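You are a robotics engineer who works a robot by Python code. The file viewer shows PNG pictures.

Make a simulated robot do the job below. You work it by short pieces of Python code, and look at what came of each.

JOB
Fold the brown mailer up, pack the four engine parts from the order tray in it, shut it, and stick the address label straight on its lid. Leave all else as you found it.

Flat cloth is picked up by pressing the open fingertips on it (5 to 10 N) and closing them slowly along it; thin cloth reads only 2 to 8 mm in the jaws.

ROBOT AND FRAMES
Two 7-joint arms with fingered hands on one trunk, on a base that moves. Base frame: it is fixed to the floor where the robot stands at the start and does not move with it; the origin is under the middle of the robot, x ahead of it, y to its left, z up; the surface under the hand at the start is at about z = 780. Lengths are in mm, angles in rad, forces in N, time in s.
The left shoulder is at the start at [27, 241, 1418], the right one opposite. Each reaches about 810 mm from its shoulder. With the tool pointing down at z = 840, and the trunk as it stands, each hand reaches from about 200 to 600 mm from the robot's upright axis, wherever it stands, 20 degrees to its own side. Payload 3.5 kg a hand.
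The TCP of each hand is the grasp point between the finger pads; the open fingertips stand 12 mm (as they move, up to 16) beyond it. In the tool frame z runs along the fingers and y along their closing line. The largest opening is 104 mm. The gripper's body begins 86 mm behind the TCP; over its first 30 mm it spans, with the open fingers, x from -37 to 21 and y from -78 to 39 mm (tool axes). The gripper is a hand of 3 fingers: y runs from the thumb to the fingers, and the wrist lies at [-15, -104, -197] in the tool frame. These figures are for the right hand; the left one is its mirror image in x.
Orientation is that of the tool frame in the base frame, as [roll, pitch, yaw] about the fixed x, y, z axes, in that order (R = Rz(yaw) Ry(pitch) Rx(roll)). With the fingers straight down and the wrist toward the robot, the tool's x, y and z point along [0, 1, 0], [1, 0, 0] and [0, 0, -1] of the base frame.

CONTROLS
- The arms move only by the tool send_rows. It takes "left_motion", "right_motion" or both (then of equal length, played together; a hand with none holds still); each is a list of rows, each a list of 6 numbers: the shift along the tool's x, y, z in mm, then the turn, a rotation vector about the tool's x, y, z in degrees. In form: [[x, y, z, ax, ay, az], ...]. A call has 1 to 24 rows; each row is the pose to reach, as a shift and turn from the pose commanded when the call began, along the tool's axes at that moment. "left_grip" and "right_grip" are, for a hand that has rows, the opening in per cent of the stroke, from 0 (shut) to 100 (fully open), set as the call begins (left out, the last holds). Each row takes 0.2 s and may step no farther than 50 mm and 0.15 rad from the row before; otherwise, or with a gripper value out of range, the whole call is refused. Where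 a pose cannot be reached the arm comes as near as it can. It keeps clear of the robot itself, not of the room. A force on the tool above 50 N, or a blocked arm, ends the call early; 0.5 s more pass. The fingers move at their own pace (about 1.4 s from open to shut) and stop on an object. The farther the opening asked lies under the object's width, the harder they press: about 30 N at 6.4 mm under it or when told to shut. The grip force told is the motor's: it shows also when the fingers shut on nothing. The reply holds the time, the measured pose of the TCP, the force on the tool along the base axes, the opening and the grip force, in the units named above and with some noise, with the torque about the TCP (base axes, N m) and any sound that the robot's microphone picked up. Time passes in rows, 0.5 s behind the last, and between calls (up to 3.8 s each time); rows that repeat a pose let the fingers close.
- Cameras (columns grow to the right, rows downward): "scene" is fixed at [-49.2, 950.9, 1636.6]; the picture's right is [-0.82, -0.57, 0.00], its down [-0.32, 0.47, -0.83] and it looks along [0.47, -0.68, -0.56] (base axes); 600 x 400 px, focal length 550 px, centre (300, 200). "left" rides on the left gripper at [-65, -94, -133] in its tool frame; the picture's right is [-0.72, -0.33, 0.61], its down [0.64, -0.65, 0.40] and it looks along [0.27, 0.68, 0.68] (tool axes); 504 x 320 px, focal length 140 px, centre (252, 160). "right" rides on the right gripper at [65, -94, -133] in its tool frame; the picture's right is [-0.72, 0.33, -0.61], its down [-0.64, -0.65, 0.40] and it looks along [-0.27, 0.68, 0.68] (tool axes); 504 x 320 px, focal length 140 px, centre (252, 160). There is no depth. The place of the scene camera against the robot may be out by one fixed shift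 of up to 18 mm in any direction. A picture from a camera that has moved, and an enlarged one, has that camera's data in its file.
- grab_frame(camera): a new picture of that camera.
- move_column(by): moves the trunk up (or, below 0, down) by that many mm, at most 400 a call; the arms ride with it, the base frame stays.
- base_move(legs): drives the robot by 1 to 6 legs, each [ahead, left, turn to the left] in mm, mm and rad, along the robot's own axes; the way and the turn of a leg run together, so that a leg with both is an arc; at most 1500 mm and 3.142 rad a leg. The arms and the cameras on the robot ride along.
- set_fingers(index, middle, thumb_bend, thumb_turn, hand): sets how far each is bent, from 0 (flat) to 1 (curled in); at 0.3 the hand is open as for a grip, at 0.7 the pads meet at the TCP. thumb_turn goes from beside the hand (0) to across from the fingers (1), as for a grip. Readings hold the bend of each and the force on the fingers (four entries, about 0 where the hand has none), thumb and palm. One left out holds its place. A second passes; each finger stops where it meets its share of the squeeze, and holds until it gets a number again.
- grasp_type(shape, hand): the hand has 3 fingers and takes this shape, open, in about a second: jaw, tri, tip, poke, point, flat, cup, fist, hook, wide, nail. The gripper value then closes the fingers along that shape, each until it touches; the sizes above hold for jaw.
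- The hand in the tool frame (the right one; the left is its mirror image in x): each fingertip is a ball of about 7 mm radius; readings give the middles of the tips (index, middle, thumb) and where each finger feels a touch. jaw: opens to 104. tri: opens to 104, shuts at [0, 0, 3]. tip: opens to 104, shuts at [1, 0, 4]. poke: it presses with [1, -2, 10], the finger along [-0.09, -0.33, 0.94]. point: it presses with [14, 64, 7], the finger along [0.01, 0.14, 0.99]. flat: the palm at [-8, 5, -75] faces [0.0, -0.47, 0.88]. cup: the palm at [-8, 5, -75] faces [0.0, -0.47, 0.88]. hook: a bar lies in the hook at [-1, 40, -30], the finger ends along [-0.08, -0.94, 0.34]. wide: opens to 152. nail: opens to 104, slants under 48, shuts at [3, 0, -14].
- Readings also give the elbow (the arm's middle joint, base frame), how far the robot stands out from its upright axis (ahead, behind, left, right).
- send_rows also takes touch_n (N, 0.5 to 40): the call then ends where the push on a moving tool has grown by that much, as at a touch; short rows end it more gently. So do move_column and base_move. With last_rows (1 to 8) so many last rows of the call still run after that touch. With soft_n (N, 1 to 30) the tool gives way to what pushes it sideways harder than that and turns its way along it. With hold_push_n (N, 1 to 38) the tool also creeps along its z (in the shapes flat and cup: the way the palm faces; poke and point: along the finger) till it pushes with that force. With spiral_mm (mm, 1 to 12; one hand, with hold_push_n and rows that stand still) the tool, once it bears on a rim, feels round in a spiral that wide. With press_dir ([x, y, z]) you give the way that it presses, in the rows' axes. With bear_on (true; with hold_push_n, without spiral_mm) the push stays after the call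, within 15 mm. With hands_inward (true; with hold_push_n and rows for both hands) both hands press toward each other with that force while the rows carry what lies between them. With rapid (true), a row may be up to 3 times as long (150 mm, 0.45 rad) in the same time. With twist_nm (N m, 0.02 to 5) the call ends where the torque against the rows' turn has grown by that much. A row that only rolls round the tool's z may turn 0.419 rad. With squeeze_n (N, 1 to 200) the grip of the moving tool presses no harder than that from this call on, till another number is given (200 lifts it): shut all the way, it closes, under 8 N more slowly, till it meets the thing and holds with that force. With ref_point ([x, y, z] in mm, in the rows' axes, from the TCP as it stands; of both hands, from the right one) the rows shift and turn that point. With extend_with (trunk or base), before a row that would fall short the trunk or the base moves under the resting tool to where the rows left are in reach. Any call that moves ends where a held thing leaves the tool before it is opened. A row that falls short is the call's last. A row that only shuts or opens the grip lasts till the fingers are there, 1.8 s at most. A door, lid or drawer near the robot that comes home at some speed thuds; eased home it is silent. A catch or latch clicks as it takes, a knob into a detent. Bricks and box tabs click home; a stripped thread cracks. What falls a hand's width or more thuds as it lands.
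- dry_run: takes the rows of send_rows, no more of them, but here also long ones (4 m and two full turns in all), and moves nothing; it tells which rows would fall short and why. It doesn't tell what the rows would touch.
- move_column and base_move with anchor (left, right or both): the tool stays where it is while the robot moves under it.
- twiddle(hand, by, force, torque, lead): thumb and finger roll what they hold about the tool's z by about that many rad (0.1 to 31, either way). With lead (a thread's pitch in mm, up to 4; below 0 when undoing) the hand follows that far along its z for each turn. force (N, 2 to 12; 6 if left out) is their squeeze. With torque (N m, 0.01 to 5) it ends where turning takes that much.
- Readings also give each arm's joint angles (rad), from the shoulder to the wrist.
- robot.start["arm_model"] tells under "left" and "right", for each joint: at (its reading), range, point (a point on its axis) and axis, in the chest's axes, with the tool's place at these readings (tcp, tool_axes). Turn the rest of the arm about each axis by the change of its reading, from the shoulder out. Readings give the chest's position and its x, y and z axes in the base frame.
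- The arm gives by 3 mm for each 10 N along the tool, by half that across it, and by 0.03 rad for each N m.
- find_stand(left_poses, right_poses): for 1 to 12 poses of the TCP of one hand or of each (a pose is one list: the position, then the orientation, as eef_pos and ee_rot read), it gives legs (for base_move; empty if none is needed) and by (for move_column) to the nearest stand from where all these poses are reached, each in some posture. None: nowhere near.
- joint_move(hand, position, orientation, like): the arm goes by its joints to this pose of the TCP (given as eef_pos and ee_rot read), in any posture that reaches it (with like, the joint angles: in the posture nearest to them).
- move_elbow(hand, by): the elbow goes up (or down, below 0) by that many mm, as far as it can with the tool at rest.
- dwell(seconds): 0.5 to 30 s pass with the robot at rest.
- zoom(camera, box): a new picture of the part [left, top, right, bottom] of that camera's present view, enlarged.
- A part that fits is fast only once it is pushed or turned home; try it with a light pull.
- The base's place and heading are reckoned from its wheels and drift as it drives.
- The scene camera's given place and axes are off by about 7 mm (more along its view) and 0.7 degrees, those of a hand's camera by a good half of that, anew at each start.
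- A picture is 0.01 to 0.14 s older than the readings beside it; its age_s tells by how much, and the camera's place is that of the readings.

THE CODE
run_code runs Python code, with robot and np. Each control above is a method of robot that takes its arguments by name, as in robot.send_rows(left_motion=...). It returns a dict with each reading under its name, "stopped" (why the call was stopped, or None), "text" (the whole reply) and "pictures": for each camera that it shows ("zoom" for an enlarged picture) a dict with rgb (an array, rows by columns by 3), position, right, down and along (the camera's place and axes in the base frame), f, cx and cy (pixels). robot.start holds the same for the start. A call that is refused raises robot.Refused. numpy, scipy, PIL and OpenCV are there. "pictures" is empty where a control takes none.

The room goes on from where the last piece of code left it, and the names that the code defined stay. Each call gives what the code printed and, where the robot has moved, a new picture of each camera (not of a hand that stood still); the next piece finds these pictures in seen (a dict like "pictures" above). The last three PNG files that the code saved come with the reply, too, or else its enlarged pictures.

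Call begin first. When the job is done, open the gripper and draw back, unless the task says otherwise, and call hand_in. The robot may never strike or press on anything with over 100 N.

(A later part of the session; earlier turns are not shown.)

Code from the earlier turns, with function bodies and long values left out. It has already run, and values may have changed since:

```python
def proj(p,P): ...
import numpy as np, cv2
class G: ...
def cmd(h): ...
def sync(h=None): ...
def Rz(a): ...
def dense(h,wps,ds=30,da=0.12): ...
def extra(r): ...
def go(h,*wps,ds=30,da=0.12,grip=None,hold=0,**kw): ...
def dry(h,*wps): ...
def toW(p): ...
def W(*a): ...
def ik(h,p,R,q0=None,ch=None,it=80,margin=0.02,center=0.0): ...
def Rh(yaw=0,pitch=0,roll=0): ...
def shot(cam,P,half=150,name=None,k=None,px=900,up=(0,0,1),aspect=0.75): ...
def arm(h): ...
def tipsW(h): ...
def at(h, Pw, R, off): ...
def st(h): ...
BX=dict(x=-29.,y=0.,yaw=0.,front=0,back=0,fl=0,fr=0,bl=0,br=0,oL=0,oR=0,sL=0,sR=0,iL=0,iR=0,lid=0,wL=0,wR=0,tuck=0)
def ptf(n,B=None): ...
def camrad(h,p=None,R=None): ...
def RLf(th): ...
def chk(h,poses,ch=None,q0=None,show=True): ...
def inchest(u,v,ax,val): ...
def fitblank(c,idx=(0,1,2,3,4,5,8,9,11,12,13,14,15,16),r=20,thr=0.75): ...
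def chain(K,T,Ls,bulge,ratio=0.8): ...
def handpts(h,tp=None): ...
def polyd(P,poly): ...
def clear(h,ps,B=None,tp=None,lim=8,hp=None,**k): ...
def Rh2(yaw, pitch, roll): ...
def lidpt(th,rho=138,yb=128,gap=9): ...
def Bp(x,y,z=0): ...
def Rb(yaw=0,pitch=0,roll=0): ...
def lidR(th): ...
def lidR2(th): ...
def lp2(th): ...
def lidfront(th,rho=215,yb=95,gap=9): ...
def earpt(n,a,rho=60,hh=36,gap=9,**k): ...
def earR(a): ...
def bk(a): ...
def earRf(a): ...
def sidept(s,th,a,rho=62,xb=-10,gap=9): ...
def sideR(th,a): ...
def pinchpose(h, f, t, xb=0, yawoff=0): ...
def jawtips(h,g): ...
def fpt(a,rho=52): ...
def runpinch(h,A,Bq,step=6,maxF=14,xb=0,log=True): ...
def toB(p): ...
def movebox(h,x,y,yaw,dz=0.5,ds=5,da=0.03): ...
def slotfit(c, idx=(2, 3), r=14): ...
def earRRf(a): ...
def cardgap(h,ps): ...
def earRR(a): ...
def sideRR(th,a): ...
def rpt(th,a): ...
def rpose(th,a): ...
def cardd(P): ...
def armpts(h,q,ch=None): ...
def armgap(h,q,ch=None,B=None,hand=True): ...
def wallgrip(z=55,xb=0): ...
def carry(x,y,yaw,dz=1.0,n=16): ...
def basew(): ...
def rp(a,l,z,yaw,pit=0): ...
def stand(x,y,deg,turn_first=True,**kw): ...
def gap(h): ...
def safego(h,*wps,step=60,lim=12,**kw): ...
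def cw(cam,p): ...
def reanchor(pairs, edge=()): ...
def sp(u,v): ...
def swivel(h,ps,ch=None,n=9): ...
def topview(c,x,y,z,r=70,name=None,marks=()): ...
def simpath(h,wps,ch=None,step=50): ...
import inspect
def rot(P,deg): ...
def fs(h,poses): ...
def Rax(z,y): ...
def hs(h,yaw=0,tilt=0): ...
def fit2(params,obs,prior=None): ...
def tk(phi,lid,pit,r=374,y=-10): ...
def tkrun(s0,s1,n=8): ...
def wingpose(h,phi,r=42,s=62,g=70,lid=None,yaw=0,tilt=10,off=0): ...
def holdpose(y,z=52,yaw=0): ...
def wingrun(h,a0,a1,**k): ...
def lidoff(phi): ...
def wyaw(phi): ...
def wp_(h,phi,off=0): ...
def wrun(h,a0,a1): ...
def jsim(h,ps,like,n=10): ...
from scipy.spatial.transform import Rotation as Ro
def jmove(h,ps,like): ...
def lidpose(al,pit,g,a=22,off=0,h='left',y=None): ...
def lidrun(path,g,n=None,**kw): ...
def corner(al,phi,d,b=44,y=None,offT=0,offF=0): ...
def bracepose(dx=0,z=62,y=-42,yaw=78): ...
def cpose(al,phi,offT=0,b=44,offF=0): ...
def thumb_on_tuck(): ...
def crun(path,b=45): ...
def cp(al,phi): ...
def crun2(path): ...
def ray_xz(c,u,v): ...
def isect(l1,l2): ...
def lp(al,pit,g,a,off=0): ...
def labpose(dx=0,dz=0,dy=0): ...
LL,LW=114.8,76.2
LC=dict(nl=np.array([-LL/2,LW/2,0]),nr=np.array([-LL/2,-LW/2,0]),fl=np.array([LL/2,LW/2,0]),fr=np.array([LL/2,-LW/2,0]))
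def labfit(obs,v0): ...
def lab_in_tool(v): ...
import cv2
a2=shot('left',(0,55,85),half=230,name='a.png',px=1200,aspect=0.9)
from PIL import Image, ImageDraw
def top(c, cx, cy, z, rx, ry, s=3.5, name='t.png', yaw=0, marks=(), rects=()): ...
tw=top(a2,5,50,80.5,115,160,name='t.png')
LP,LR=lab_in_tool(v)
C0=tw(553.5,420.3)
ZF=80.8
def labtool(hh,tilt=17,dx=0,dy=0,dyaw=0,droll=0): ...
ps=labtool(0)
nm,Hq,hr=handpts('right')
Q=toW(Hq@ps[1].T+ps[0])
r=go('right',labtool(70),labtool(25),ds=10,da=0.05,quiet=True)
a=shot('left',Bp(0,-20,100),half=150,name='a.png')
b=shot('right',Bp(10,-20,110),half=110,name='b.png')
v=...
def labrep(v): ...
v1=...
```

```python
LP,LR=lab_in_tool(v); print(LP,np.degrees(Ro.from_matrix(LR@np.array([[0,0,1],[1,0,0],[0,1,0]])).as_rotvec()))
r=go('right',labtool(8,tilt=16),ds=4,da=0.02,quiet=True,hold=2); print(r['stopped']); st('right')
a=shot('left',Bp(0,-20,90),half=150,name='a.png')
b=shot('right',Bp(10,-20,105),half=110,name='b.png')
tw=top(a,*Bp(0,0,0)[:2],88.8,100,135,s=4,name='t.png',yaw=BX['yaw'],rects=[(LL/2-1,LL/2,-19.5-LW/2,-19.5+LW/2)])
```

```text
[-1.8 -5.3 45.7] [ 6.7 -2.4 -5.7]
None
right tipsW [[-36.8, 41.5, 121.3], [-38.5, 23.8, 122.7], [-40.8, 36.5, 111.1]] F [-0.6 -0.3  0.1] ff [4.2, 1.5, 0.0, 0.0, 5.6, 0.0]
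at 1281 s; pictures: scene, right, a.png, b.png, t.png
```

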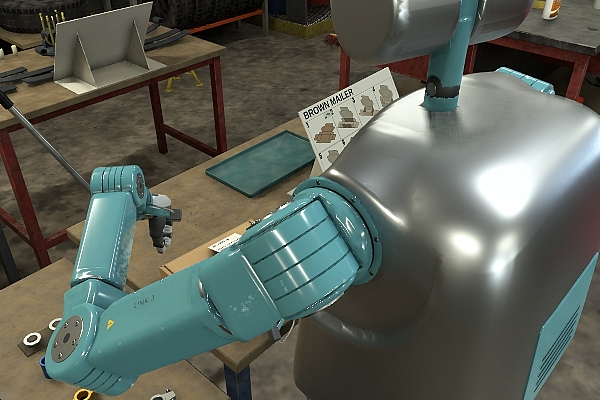

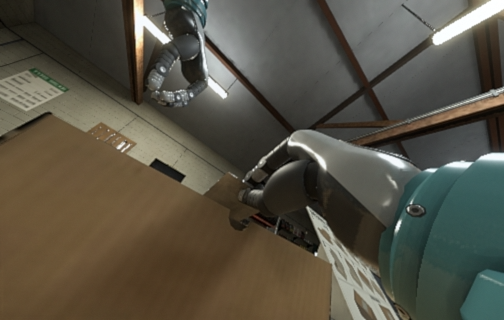

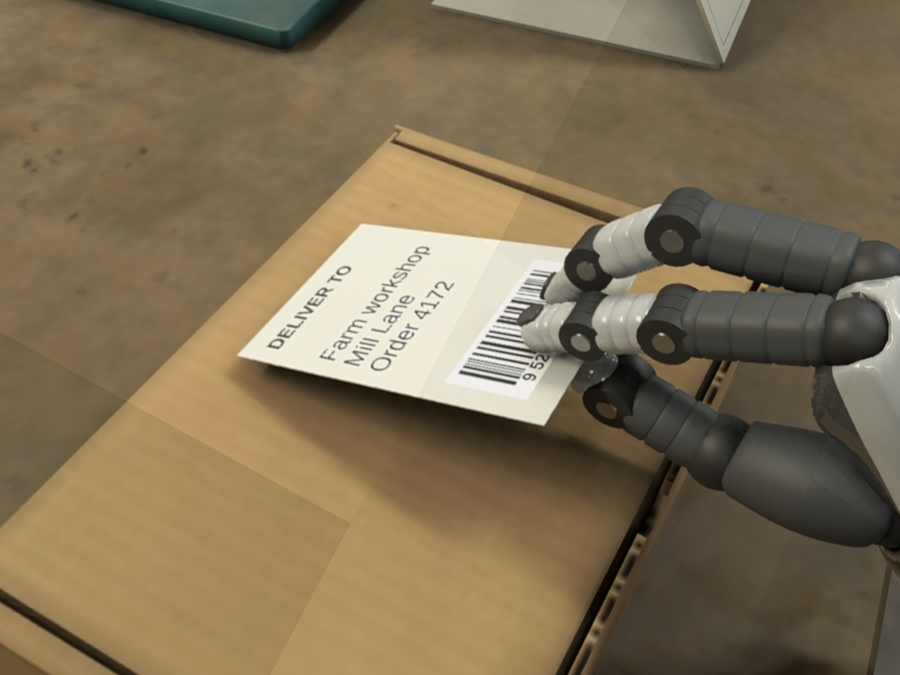

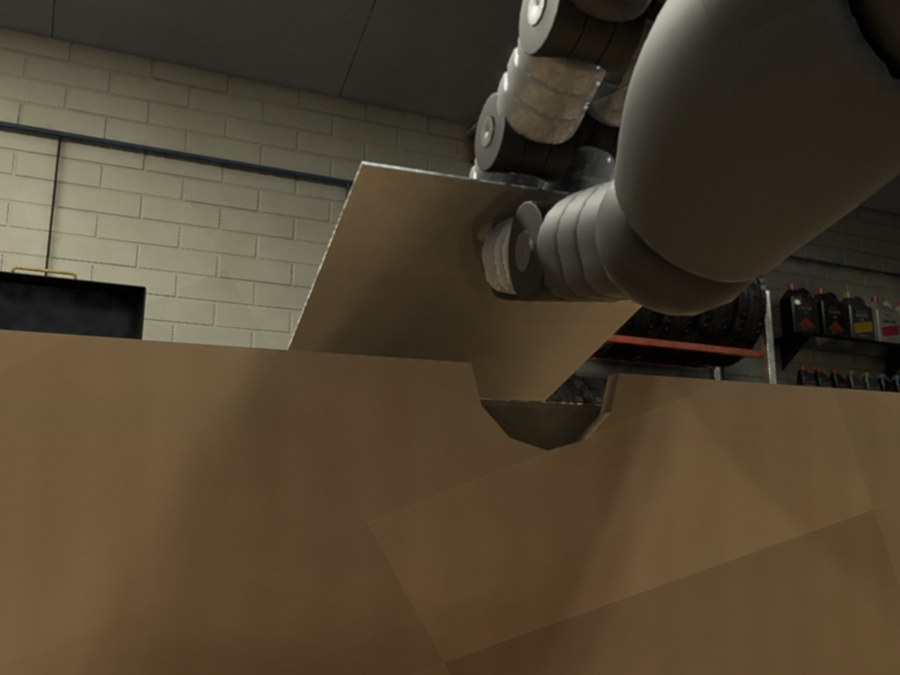

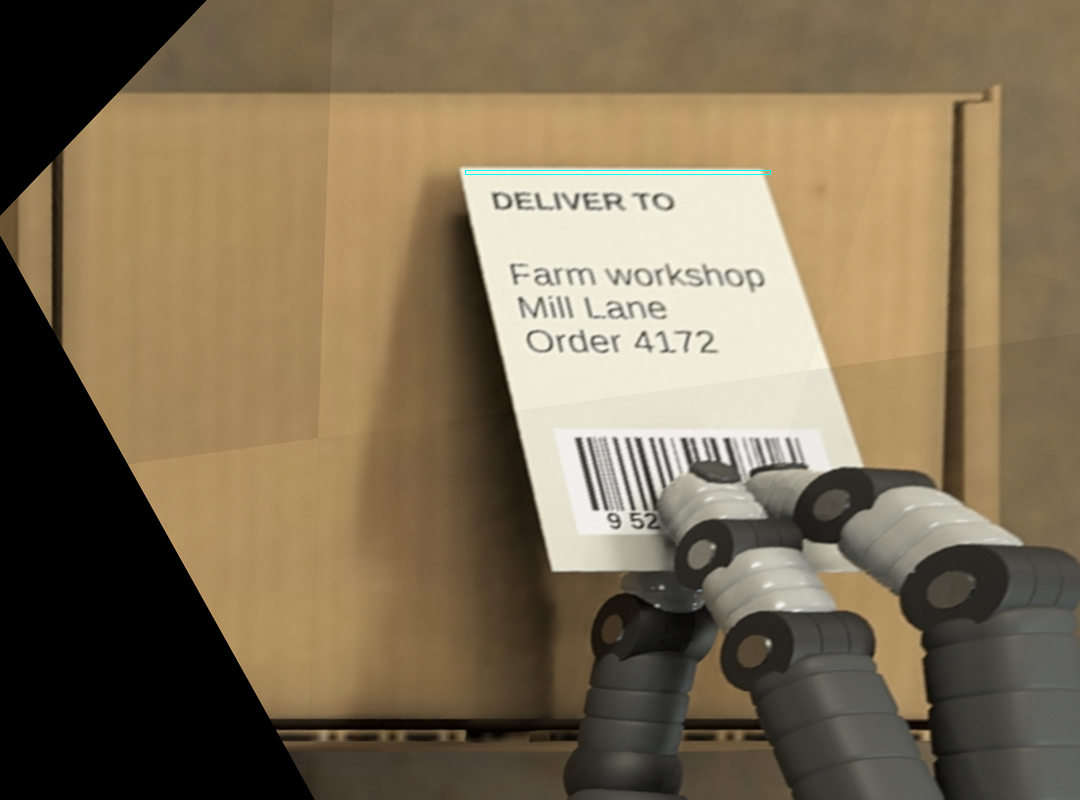

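```python
r=go('right',labtool(0,tilt=16),ds=1.5,quiet=True,hold=1); print(r['stopped'],extra(r)); st('right')
p,R=cmd('right')
dd=Rz(BX['yaw'])@np.array([-1.6,0,-7.])
r=go('right',(p+G.WR@dd,R),ds=1.5,quiet=True,hold=2); print(r['stopped'],extra(r)); st('right')
a=shot('left',Bp(0,-20,90),half=150,name='a.png')
tw=top(a,*Bp(0,0,0)[:2],81,100,135,s=4,name='t.png',yaw=BX['yaw'],rects=[(-LL/2,LL/2,-19.5-LW/2,-19.5+LW/2)])
```

```text
None right joints allow a turn about the tool's z of: [0.0, -2.094]
right tipsW [[-39.4, 41.0, 110.8], [-41.0, 23.4, 112.2], [-43.3, 35.9, 100.6]] F [-0.6 -0.6  0.1] ff [4.4, 1.5, 0.0, 0.0, 5.7, 0.1]
None right joints allow a turn about the tool's z of: [0.0, -2.269]
right tipsW [[-39.6, 38.6, 109.5], [-40.3, 20.5, 110.9], [-42.4, 34.4, 99.0]] F [ 0.9 -1.7  9.2] ff [5.7, 2.0, 0.0, 0.0, 15.6, 0.1]
at 1284 s; pictures: scene, right, a.png, t.png
```

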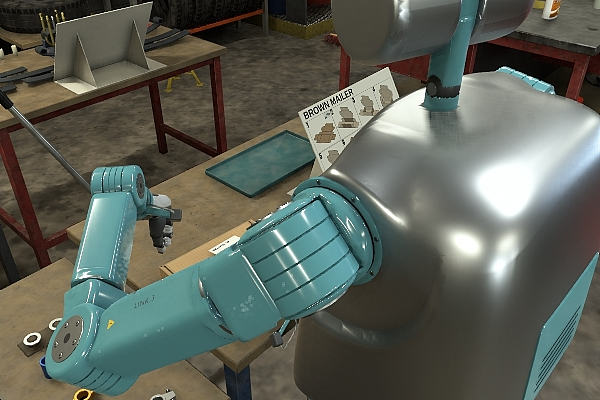

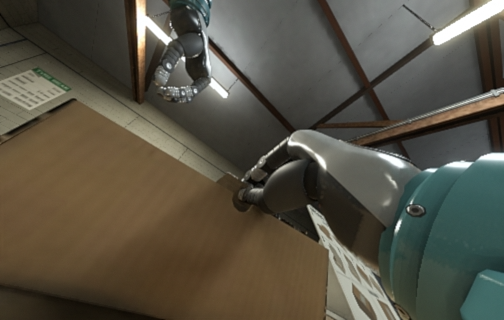

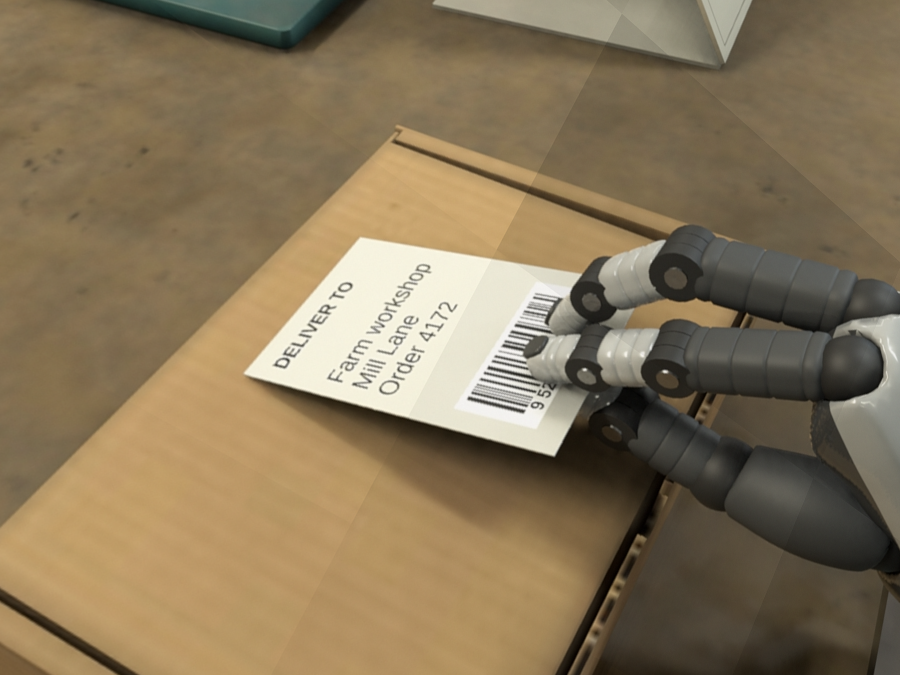

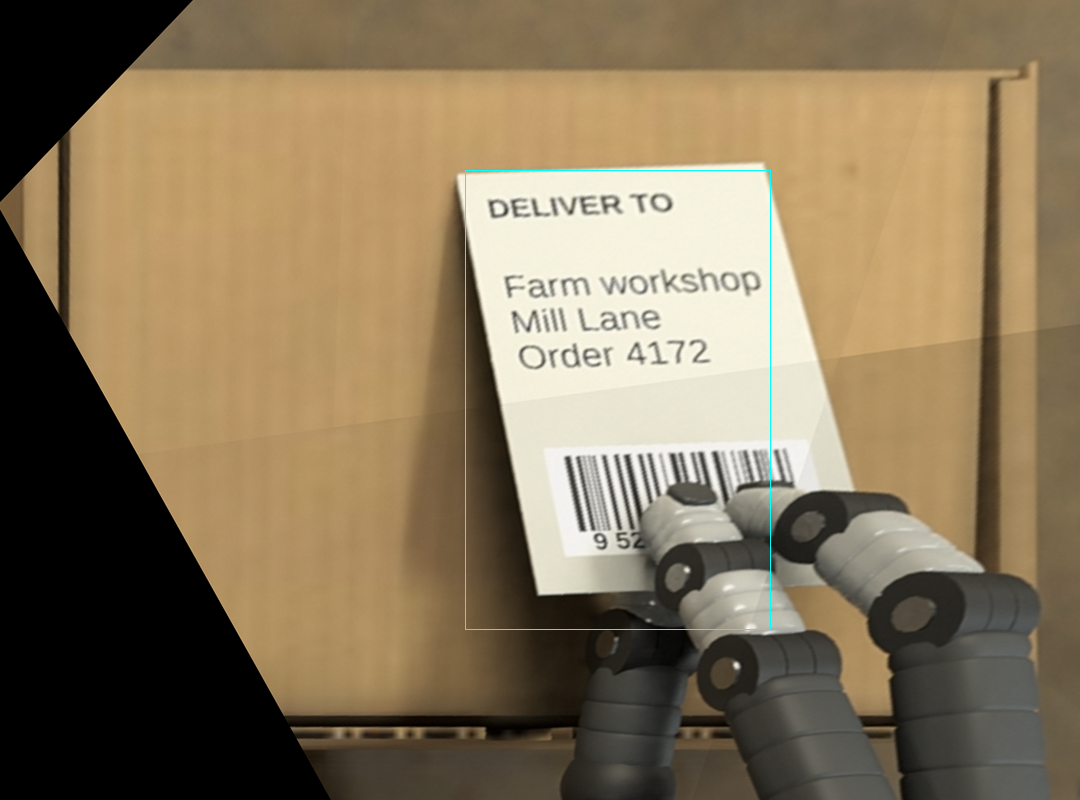

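```python
r=go('right',labtool(2.0,tilt=16.5),ds=1.5,quiet=True,hold=2); print(r['stopped'],extra(r)); st('right')
a=shot('left',Bp(0,-20,90),half=150,name='a.png')
tw=top(a,*Bp(0,0,0)[:2],81,100,135,s=4,name='t.png',yaw=BX['yaw'],rects=[(-LL/2,LL/2,-19.5-LW/2,-19.5+LW/2)])
```

```text
None right joints allow a turn about the tool's z of: [0.175, -2.094]
right tipsW [[-38.8, 38.6, 117.0], [-40.1, 20.6, 117.1], [-42.6, 34.8, 106.0]] F [-0.7  0.3  0.2] ff [4.0, 1.7, 0.0, 0.0, 5.8, 0.1]
at 1287 s; pictures: scene, right, a.png, t.png
```

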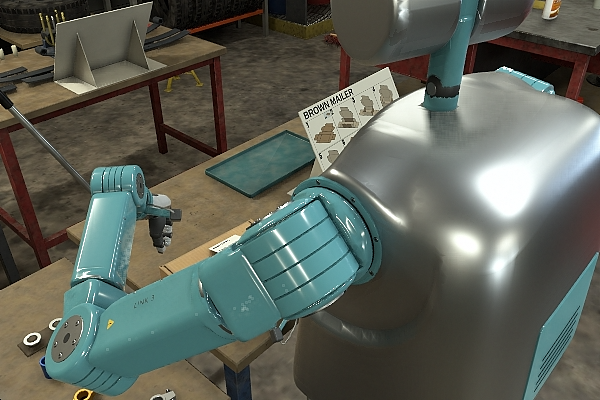

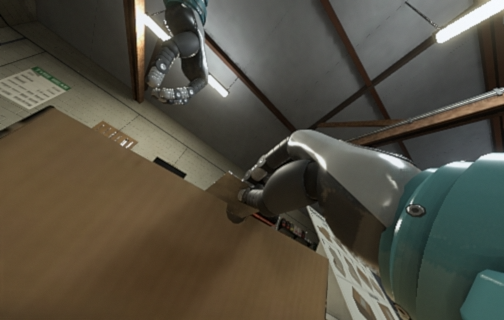

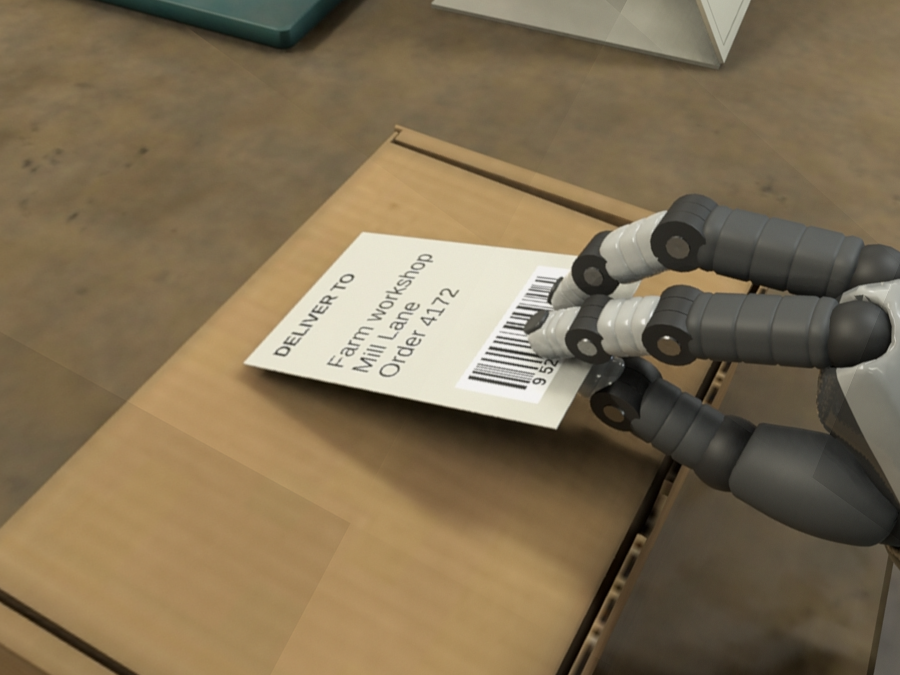

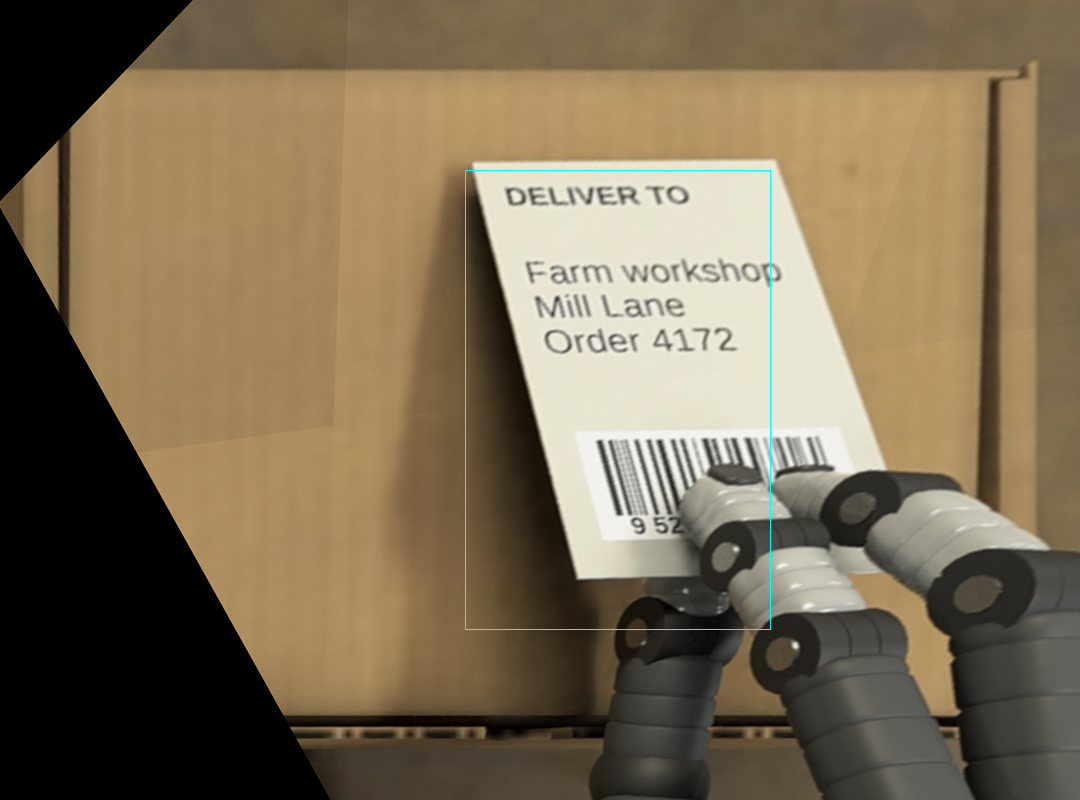

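```python
def labtool2(hh,tl,th,dx=0,dy=0,dyaw=0):
    p0,R0=labtool(hh,tl,dx,dy,dyaw); p1,R1=labtool(hh,th,dx,dy,dyaw)
    o=LP+LR@np.array([-42.5,0,0])
    return (p0+R0@o-R1@o,R1)
r=go('right',labtool2(-1,16.5,17.5,dyaw=-0.5),labtool2(-1,16,21,dyaw=-0.5),labtool2(-1,14,25,dyaw=-0.5),ds=1.5,da=0.015,quiet=True,hold=2); print(r['stopped'],extra(r)); st('right')
a=shot('left',Bp(0,-20,90),half=150,name='a.png')
tw=top(a,*Bp(0,0,0)[:2],81,100,135,s=4,name='t.png',yaw=BX['yaw'],rects=[(-LL/2,LL/2,-19.5-LW/2,-19.5+LW/2)])
```

```text
None right joints allow a turn about the tool's z of: [0.175, -1.92]
right tipsW [[-38.5, 42.2, 108.2], [-38.8, 24.4, 108.5], [-43.9, 38.4, 97.9]] F [0.7 0.7 0.7] ff [4.0, 1.9, 0.0, 0.0, 5.7, 0.0]
at 1290 s; pictures: scene, right, a.png, t.png
```

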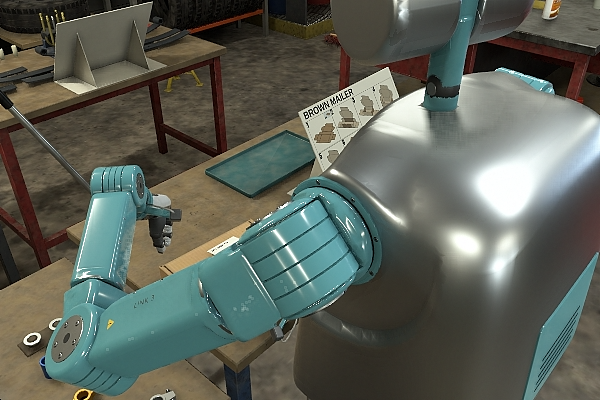

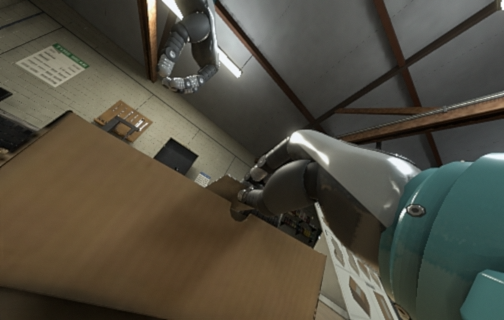

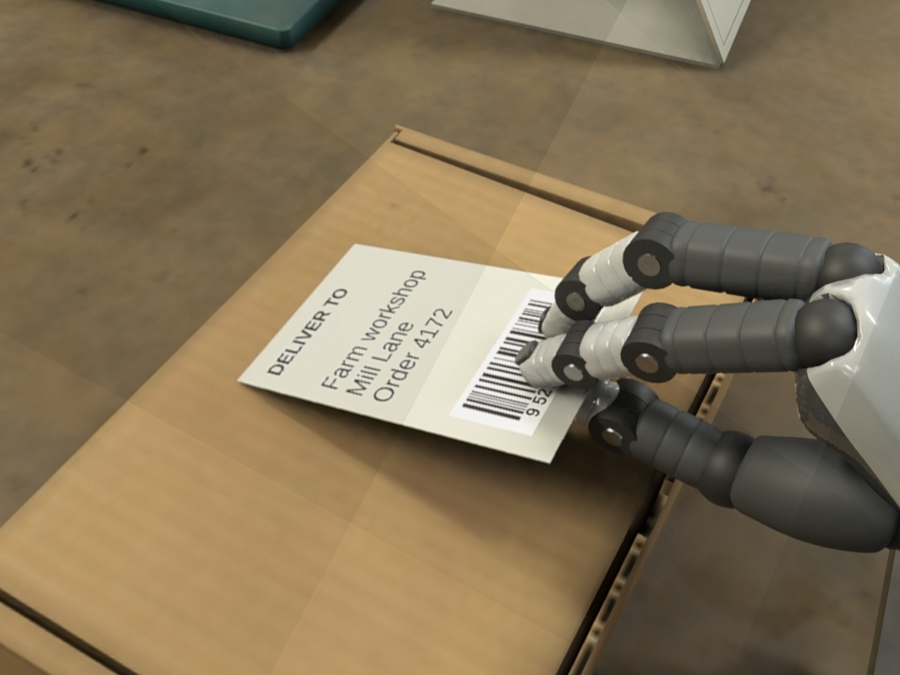

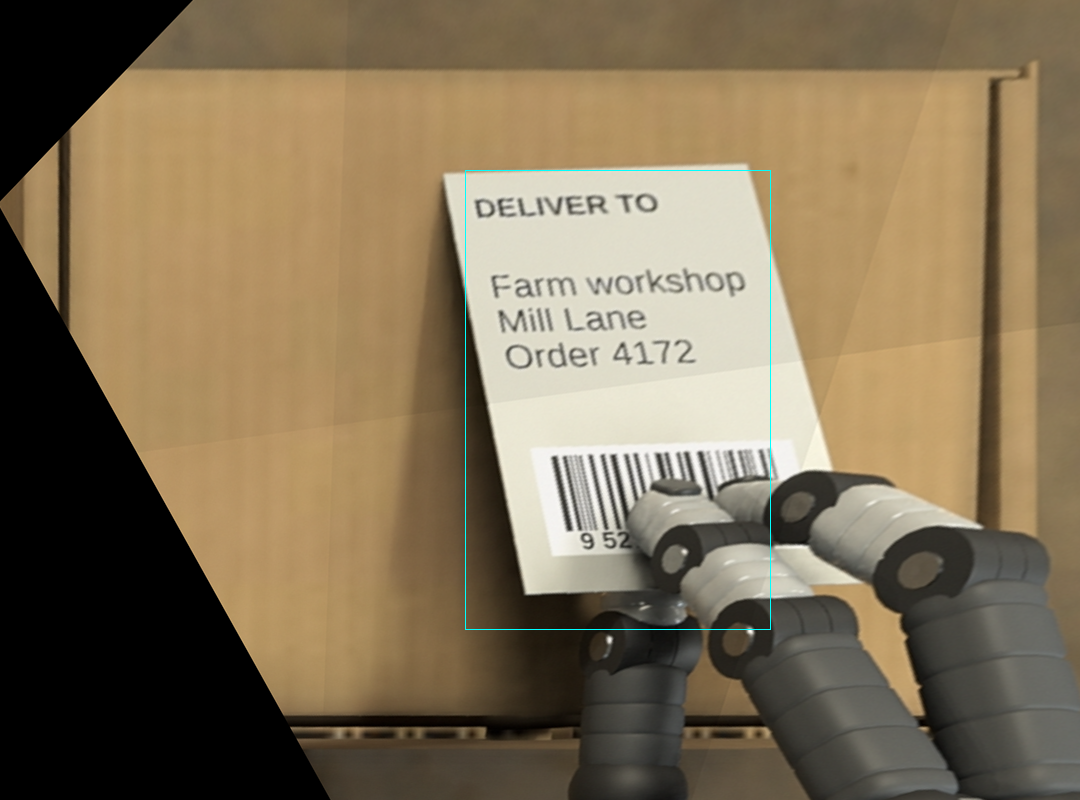

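```python
r=go('right',labtool2(-1,14,25,dy=-5.5,dyaw=-2.5),ds=1.0,da=0.008,quiet=True,hold=2); print(r['stopped'],extra(r)); st('right')
a=shot('left',Bp(0,-20,90),half=150,name='a.png')
tw=top(a,*Bp(0,0,0)[:2],81,100,135,s=4,name='t.png',yaw=BX['yaw'],rects=[(-LL/2,LL/2,-19.5-LW/2,-19.5+LW/2)])
```

```text
None right joints allow a turn about the tool's z of: [0.175, -1.571]
right tipsW [[-38.4, 38.4, 108.7], [-39.4, 20.7, 109.1], [-44.5, 34.0, 97.4]] F [-0.5 -1.   0.1] ff [4.0, 1.9, 0.0, 0.0, 5.9, 0.0]
at 1292 s; pictures: scene, right, a.png, t.png
```

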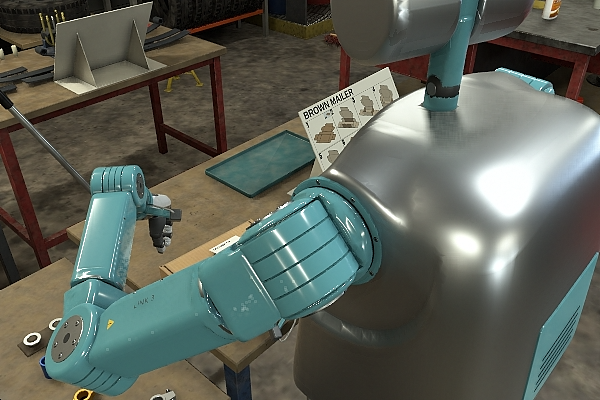

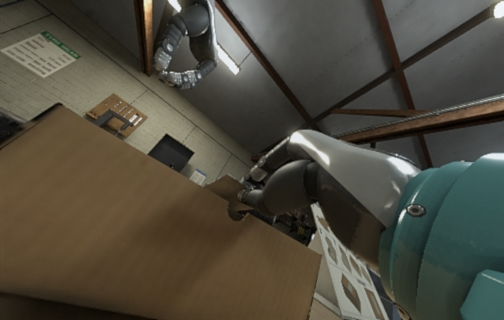

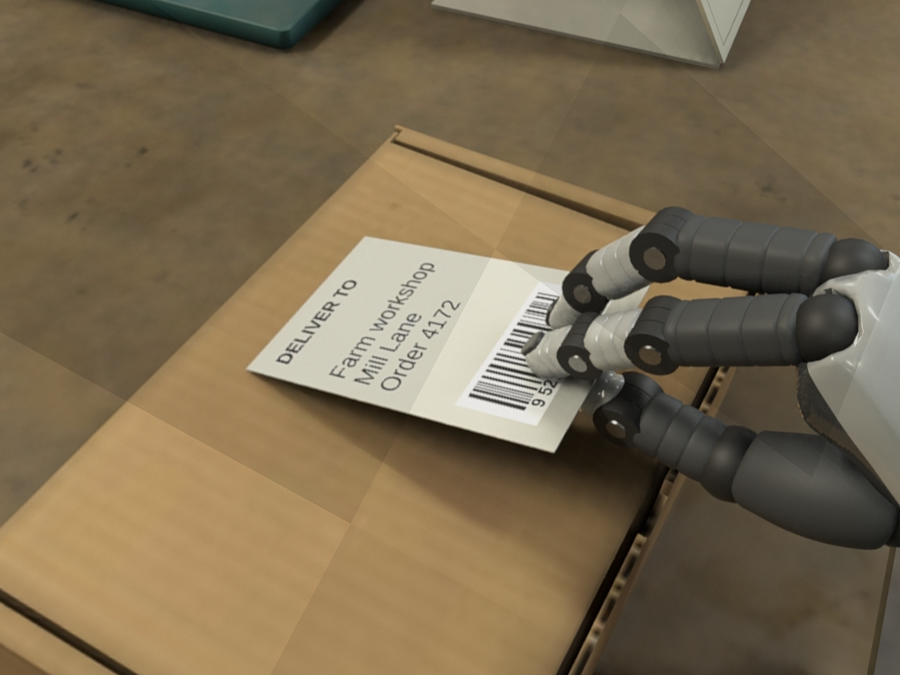

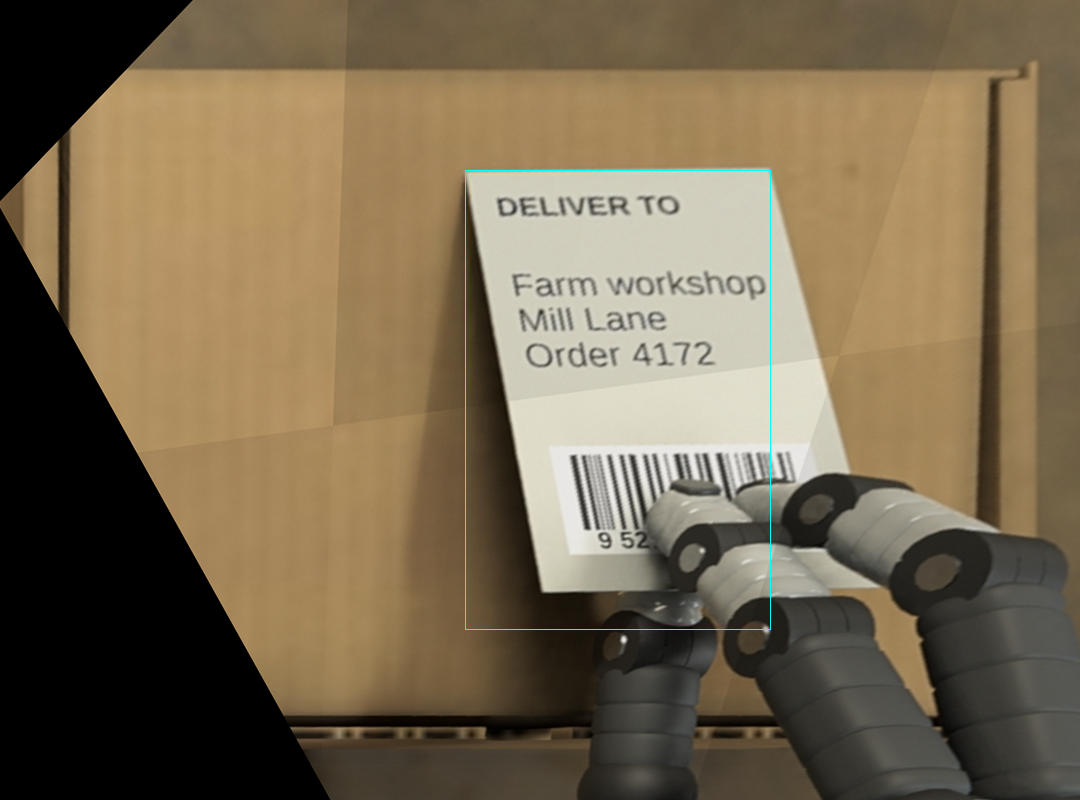

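```python
sync()
st('left'); st('right')
print(tipsW('left'), tipsW('right'))
a=shot('left',Bp(0,-20,90),half=170,name='a.png')
top(a,*Bp(0,0,0)[:2],81,100,135,s=4,name='t.png',yaw=BX['yaw'],rects=[(-LL/2,LL/2,-19.5-LW/2,-19.5+LW/2)])
s=shot('scene',Bp(0,-20,90),half=220,name='s.png')
print(BX)
print({k:v for k,v in G.S.items() if k not in ('pictures','text')})
```

```text
left tipsW [[18.8, 188.0, 193.1], [32.1, 199.2, 193.6], [12.1, 206.4, 194.2]] F [ 0.8 -0.8  0.1] ff [0.0, 0.0, 0.0, 0.0, 0.0, 0.0]
right tipsW [[-38.4, 38.4, 108.7], [-39.4, 20.7, 109.1], [-44.5, 34.0, 97.4]] F [-0.5 -1.   0.1] ff [4.0, 1.9, 0.0, 0.0, 5.9, 0.0]
[[ 18.8 188.  193.1]
 [ 32.1 199.2 193.6]
 [ 12.1 206.4 194.2]] [[-38.4  38.4 108.7]
 [-39.4  20.7 109.1]
 [-44.5  34.   97.4]]
{'x': -0.08571428571428896, 'y': 51.85714285714286, 'yaw': -3.75, 'front': 88.04235735427406, 'back': 90.0, 'fl': 90, 'fr': 90, 'bl': 90, 'br': 90, 'oL': 90, 'oR': 90, 'sL': 90, 'sR': 90, 'iL': 90, 'iR': 90, 'lid': 91.8, 'wL': 90.0, 'wR': 92.0, 'tuck': 90.0}
{'stopped': None, 'time': 1291.9, 'left_eef_pos': [611.8, 406.9, 977.7], 'left_ee_rot': [3.14, 0.001, 0.57], 'left_force': [0.7, -0.9, 0.1], 'left_ft_torque': [0.01, -0.02, 0.0], 'left_width': 2.5, 'left_finger_force': 0.1, 'left_shape': 'jaw', 'left_bend': [0.69, 0.69, 0.69, 1.0], 'left_finger forces': [0.0, 0.0, 0.0, 0.0, 0.0, 0.0], 'left_fingertips': [[-6.1, 7.9, 4.6], [11.3, 7.9, 4.1], [0.6, -10.5, 3.5]], 'left_joint angles': [0.846, 0.525, -0.815, 1.66, 0.97, -1.206, -0.103], 'left_elbow': [382.7, 701.4, 1113.0], 'right_eef_pos': [529.0, 250.9, 886.1], 'right_ee_rot': [1.89, -0.102, 1.336], 'right_force': [-0.6, -0.9, 0.1], 'right_ft_torque': [-0.02, -0.03, 0.0], 'right_width': 0.1, 'right_finger_force': 7.3, 'right_shape': 'jaw', 'right_bend': [0.71, 0.7, 0.69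, 1.0], 'right_finger forces': [4.0, 1.9, 0.0, 0.0, 5.9, 0.0], 'right_fingertips': [[6.5, 3.4, 4.0], [-11.1, 5.8, 4.2], [0.3, -8.6, 2.1]], 'right_joint angles': [0.106, 0.016, -0.876, 1.112, -2.094, -1.237, 2.318], 'right_elbow': [131.5, 134.7, 990.6], 'trunk travel left (down, up)': [-390.0, 364.0], 'robot x, y, heading': [88.4, 363.8, -0.129], 'stands out': [562.0, 240.0, 450.0, 306.0], 'chest position': [110.6, 360.0, 1294.1], 'chest axes': [[0.9897, -0.1267, -0.067], [0.1269, 0.9919, 0.0], [0.0665, -0.0085, 0.9978]], 'arm_model': {'left': {'at': [0.22358, -0.06248, -0.93044, 1.97571, -0.39183, -1.73433, 0.80442], 'range': [[-1.15192, 2.96706], [-0.40143, 2.56563], [-2.56563, 2.56563], [0.03491, 2.51327], [-2.86234, 2.86234], [-2.00713, 2.00713], [-3.00197, 3.00197]], 'point': [[20.0, 173.5, 0.0], [20.0, 240.5, 0.0], [40.0, 234.9, -88.1], [103.2, 198.7, -288.3], [154.5, 124.6, -262.9], [237.5, -10.0, -158.8], [271.4, -9.9, -202.1]], 'axis': [[0.0, -1.0, 0.0], [0.9751, 0.0, 0.2218], [-0.2214, 0.0625, 0.9732], [-0.7902, -0.5963, -0.1415], [-0.4381, 0.711, -0.55], [-0.5666, -0.6934, -0.445], [-0.6172, -0.0007, 0.7868]], 'slides': [False, False, False, False, False, False, False], 'tcp': [345.7, -24.9, -354.0], 'tool_axes': [[-0.0003, 1.0, 0.0006], [0.9998, 0.0003, 0.0194], [0.0194, 0.0006, -0.9998]]}, 'right': {'at': [-0.35675, 0.59289, -0.0082, 2.08462, 0.34296, -1.0095, 0.33667], 'range': [[-1.15192, 2.96706], [-0.40143, 2.56563], [-2.56563, 2.56563], [0.03491, 2.51327], [-2.86234, 2.86234], [-2.00713, 2.00713], [-3.00197, 3.00197]], 'point': [[20.0, -173.5, 0.0], [20.0, -240.5, 0.0], [-6.2, -291.1, -70.3], [-40.5, -408.9, -244.5], [50.8, -397.8, -262.4], [231.9, -344.7, -248.3], [265.9, -344.7, -291.6]], 'axis': [[0.0, -1.0, 0.0], [-0.9371, 0.0, 0.3492], [-0.2896, -0.5588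, -0.7771], [0.2027, -0.8293, 0.5207], [0.957, 0.2805, 0.0741], [0.2607, -0.9435, 0.2045], [0.6172, 0.0, -0.7868]], 'slides': [False, False, False, False, False, False, False], 'tcp': [340.2, -329.6, -443.5], 'tool_axes': [[-0.0008, 1.0, -0.0006], [0.9998, 0.0008, 0.0194], [0.0194, -0.0006, -0.9998]]}}, 'left hand out of reach, approached as far as the arm can': "row 1 (row 1: the arm would meet the robot's body; short by 16.0 mm and 0.017 rad)", 'right hand out of reach, approached as far as the arm can': 'row 1 (row 1: joint 3, 5 at its end (1 is at the shoulder); short by 22.0 mm and 0.035 rad)', "left joints allow a turn about the tool's z of": [1.571, -1.92], "right joints allow a turn about the tool's z of": [0.175, -1.571], 'left_mean force': [-0.1, -0.08, -0.15], 'right_mean force': [-0.14, -0.36, 0.59], 'right_touch': [[5.9, -2.2, 4.4], [-10.8, 0.0, 4.9], [1.9, -2.4, 2.5]], 'stopped in row 6 (right hand)': "the force on the tool changed by as much as was asked; the commanded pose now lies on the row's line, as far along as the tool got", 'stopped in row 5 (right hand)': "the force on the tool changed by as much as was asked; the commanded pose now lies on the row's line, as far along as the tool got", 'stopped in row 4 (right hand)': 'the held thing left the tool; the commanded pose is now the measured one', 'right_still pressing with': 12, 'left_touch': [None, [8.6, 50.1, 12.6], None], 'heard': 'click, click', 'stopped in row 4 (left hand)': "the force on the tool changed by as much as was asked; the commanded pose now lies on the row's line, as far along as the tool got", 'left_still pressing with': 12, 'stopped in row 8 (left hand)': "the force on the tool changed by as much as was asked; the commanded pose now lies on the row's line, as far along as the tool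 got", 'stopped in row 5 (left hand)': "the force on the tool changed by as much as was asked; the commanded pose now lies on the row's line, as far along as the tool got", 'stopped in row 7 (left hand)': "the force on the tool changed by as much as was asked; the commanded pose now lies on the row's line, as far along as the tool got", 'stopped in row 11 (left hand)': "the force on the tool changed by as much as was asked; the commanded pose now lies on the row's line, as far along as the tool got", 'stopped in row 14 (left hand)': "the force on the tool changed by as much as was asked; the commanded pose now lies on the row's line, as far along as the tool got", 'stopped in row 2 (left hand)': 'the held thing left the tool; the commanded pose is now the measured one', 'stopped in row 24 (left hand)': "the force on the tool changed by as much as was asked; the commanded pose now lies on the row's line, as far along as the tool got", 'stopped in row 16 (left hand)': "the force on the tool changed by as much as was asked; the commanded pose now lies on the row's line, as far along as the tool got", 'stopped in row 12 (left hand)': "the force on the tool changed by as much as was asked; the commanded pose now lies on the row's line, as far along as the tool got"}
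at 1292 s; pictures: a.png, t.png, s.png
```

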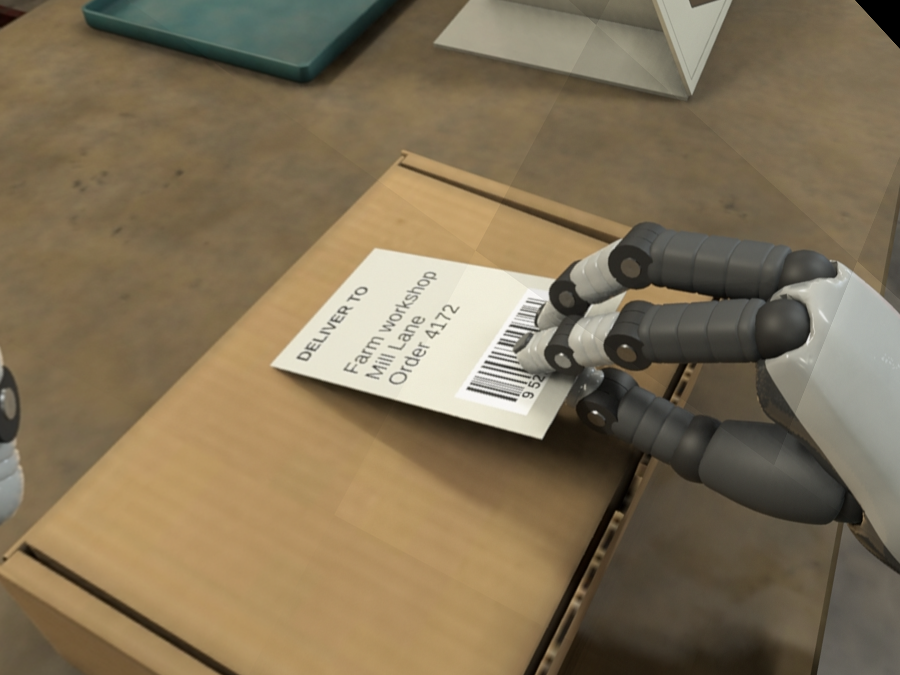

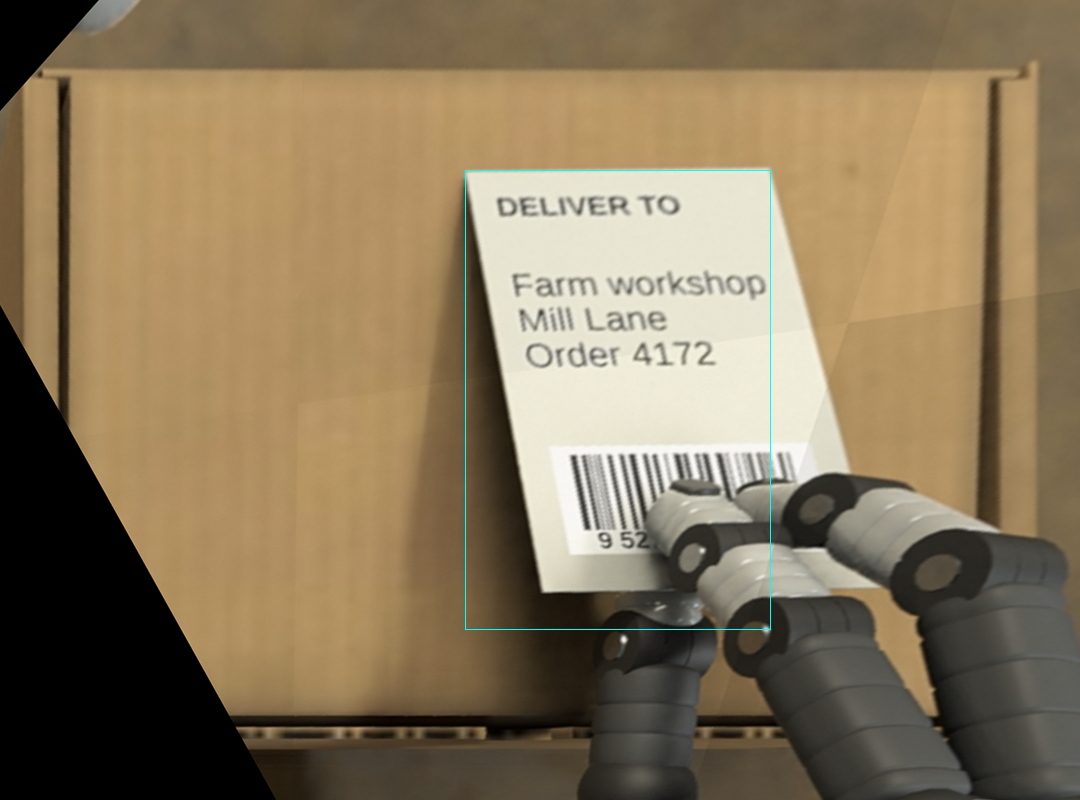

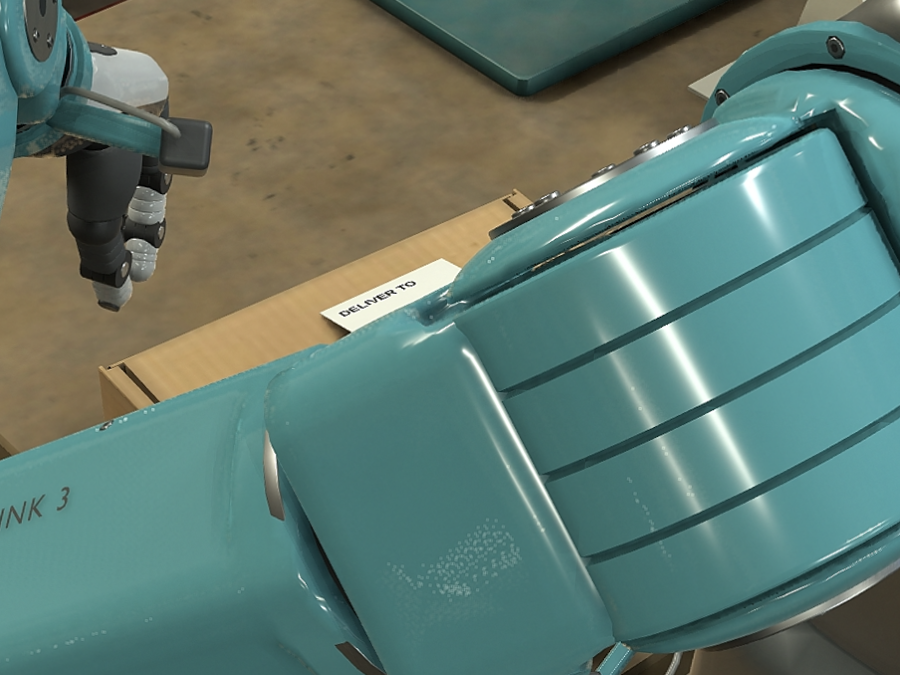

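```python
thumbL=np.array([0.6,-10.5,3.5])
Ppin=Bp(43,-19.5,0); Ppin[2]=84.5+7
print(Ppin)
for yaw,pit in [(-50,0),(-60,10),(-60,20),(-75,10),(-75,20),(-90,15)]:
    R=Rh(yaw,pit)
    hi=at('left',Ppin+[0,0,60],R,thumbL); lo=at('left',Ppin+[0,0,-6],R,thumbL)
    q=np.array(G.S['left_joint angles']); G.hp['left']=handpts('left')
    for ps in dense('left',[hi,lo],50,0.2):
        q,e,a=ik('left',*ps,q)
    print(yaw,pit,round(e,1),round(a,3),q.round(2),armgap('left',q),camrad('left',*lo))
    print('   ',dry('left',hi,lo))
```

```text
[41.5 29.6 91.5]
-50 0 0.0 0.0 [ 0.9 -0.  -1.   0.9  0.7 -0.9 -0.1] (298, 164) (435, 488)
every row is in reach
left fingertips at the last pose, as now bent (base frame): [[619.0, 220.0, 865.0], [634.0, 229.0, 865.0], [615.0, 238.0, 866.0]]
    {'stopped': None, 'text': 'every row is in reach\nleft fingertips at the last pose, as now bent (base frame): [[619.0, 220.0, 865.0], [634.0, 229.0, 865.0], [615.0, 238.0, 866.0]]', 'every row is in reach': '', 'left fingertips at the last pose, as now bent (base frame)': [[619.0, 220.0, 865.0], [634.0, 229.0, 865.0], [615.0, 238.0, 866.0]], 'pictures': {}}
-60 10 0.0 0.0 [ 0.8  0.  -0.9  1.   1.  -0.7 -0.5] (306, 145) (427, 489)
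every row is in reach
left fingertips at the last pose, as now bent (base frame): [[616.0, 220.0, 868.0], [631.0, 226.0, 868.0], [614.0, 239.0, 866.0]]
    {'stopped': None, 'text': 'every row is in reach\nleft fingertips at the last pose, as now bent (base frame): [[616.0, 220.0, 868.0], [631.0, 226.0, 868.0], [614.0, 239.0, 866.0]]', 'every row is in reach': '', 'left fingertips at the last pose, as now bent (base frame)': [[616.0, 220.0, 868.0], [631.0, 226.0, 868.0], [614.0, 239.0, 866.0]], 'pictures': {}}
-60 20 0.1 0.0 [ 0.8  0.1 -0.9  1.1  1.1 -0.6 -0.7] (313, 117) (418, 478)
every row is in reach
left fingertips at the last pose, as now bent (base frame): [[615.0, 220.0, 871.0], [631.0, 227.0, 871.0], [614.0, 239.0, 866.0]]
    {'stopped': None, 'text': 'every row is in reach\nleft fingertips at the last pose, as now bent (base frame): [[615.0, 220.0, 871.0], [631.0, 227.0, 871.0], [614.0, 239.0, 866.0]]', 'every row is in reach': '', 'left fingertips at the last pose, as now bent (base frame)': [[615.0, 220.0, 871.0], [631.0, 227.0, 871.0], [614.0, 239.0, 866.0]], 'pictures': {}}
-75 10 0.1 0.0 [ 0.9 -0.  -0.9  0.7  1.3 -0.9 -1. ] (300, 143) (447, 522)
every row is in reach
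left fingertips at the last pose, as now bent (base frame): [[611.0, 220.0, 868.0], [628.0, 222.0, 868.0], [614.0, 239.0, 866.0]]
    {'stopped': None, 'text': 'every row is in reach\nleft fingertips at the last pose, as now bent (base frame): [[611.0, 220.0, 868.0], [628.0, 222.0, 868.0], [614.0, 239.0, 866.0]]', 'every row is in reach': '', 'left fingertips at the last pose, as now bent (base frame)': [[611.0, 220.0, 868.0], [628.0, 222.0, 868.0], [614.0, 239.0, 866.0]], 'pictures': {}}
-75 20 0.1 0.0 [ 0.8  0.  -0.8  0.8  1.5 -0.8 -1.2] (307, 117) (443, 519)
every row is in reach
left fingertips at the last pose, as now bent (base frame): [[611.0, 221.0, 871.0], [627.0, 223.0, 871.0], [614.0, 239.0, 866.0]]
    {'stopped': None, 'text': 'every row is in reach\nleft fingertips at the last pose, as now bent (base frame): [[611.0, 221.0, 871.0], [627.0, 223.0, 871.0], [614.0, 239.0, 866.0]]', 'every row is in reach': '', 'left fingertips at the last pose, as now bent (base frame)': [[611.0, 221.0, 871.0], [627.0, 223.0, 871.0], [614.0, 239.0, 866.0]], 'pictures': {}}
-90 15 10.7 0.005 [ 1.  -0.1 -0.8  0.3  1.6 -1.1 -1.6] (300, 131) (475, 557)
left hand would fall short: row 2 (row 2: the arm is stretched; short by 20.0 mm and 0.0 rad; the last pose is in reach with the trunk moved by -100.0 mm; with extend_with the robot looks for a place from which the rows are in reach)
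left fingertips at the last pose, as now bent (base frame): [[606.0, 222.0, 870.0], [623.0, 220.0, 870.0], [614.0, 239.0, 866.0]]
    {'stopped': None, 'text': 'left hand would fall short: row 2 (row 2: the arm is stretched; short by 20.0 mm and 0.0 rad; the last pose is in reach with the trunk moved by -100.0 mm; with extend_with the robot looks for a place from which the rows are in reach)\nleft fingertips at the last pose, as now bent (base frame): [[606.0, 222.0, 870.0], [623.0, 220.0, 870.0], [614.0, 239.0, 866.0]]', 'left hand would fall short': 'row 2 (row 2: the arm is stretched; short by 20.0 mm and 0.0 rad; the last pose is in reach with the trunk moved by -100.0 mm; with extend_with the robot looks for a place from which the rows are in reach)', 'left fingertips at the last pose, as now bent (base frame)': [[606.0, 222.0, 870.0], [623.0, 220.0, 870.0], [614.0, 239.0, 866.0]], 'pictures': {}}
at 1292 s; pictures: scene
```

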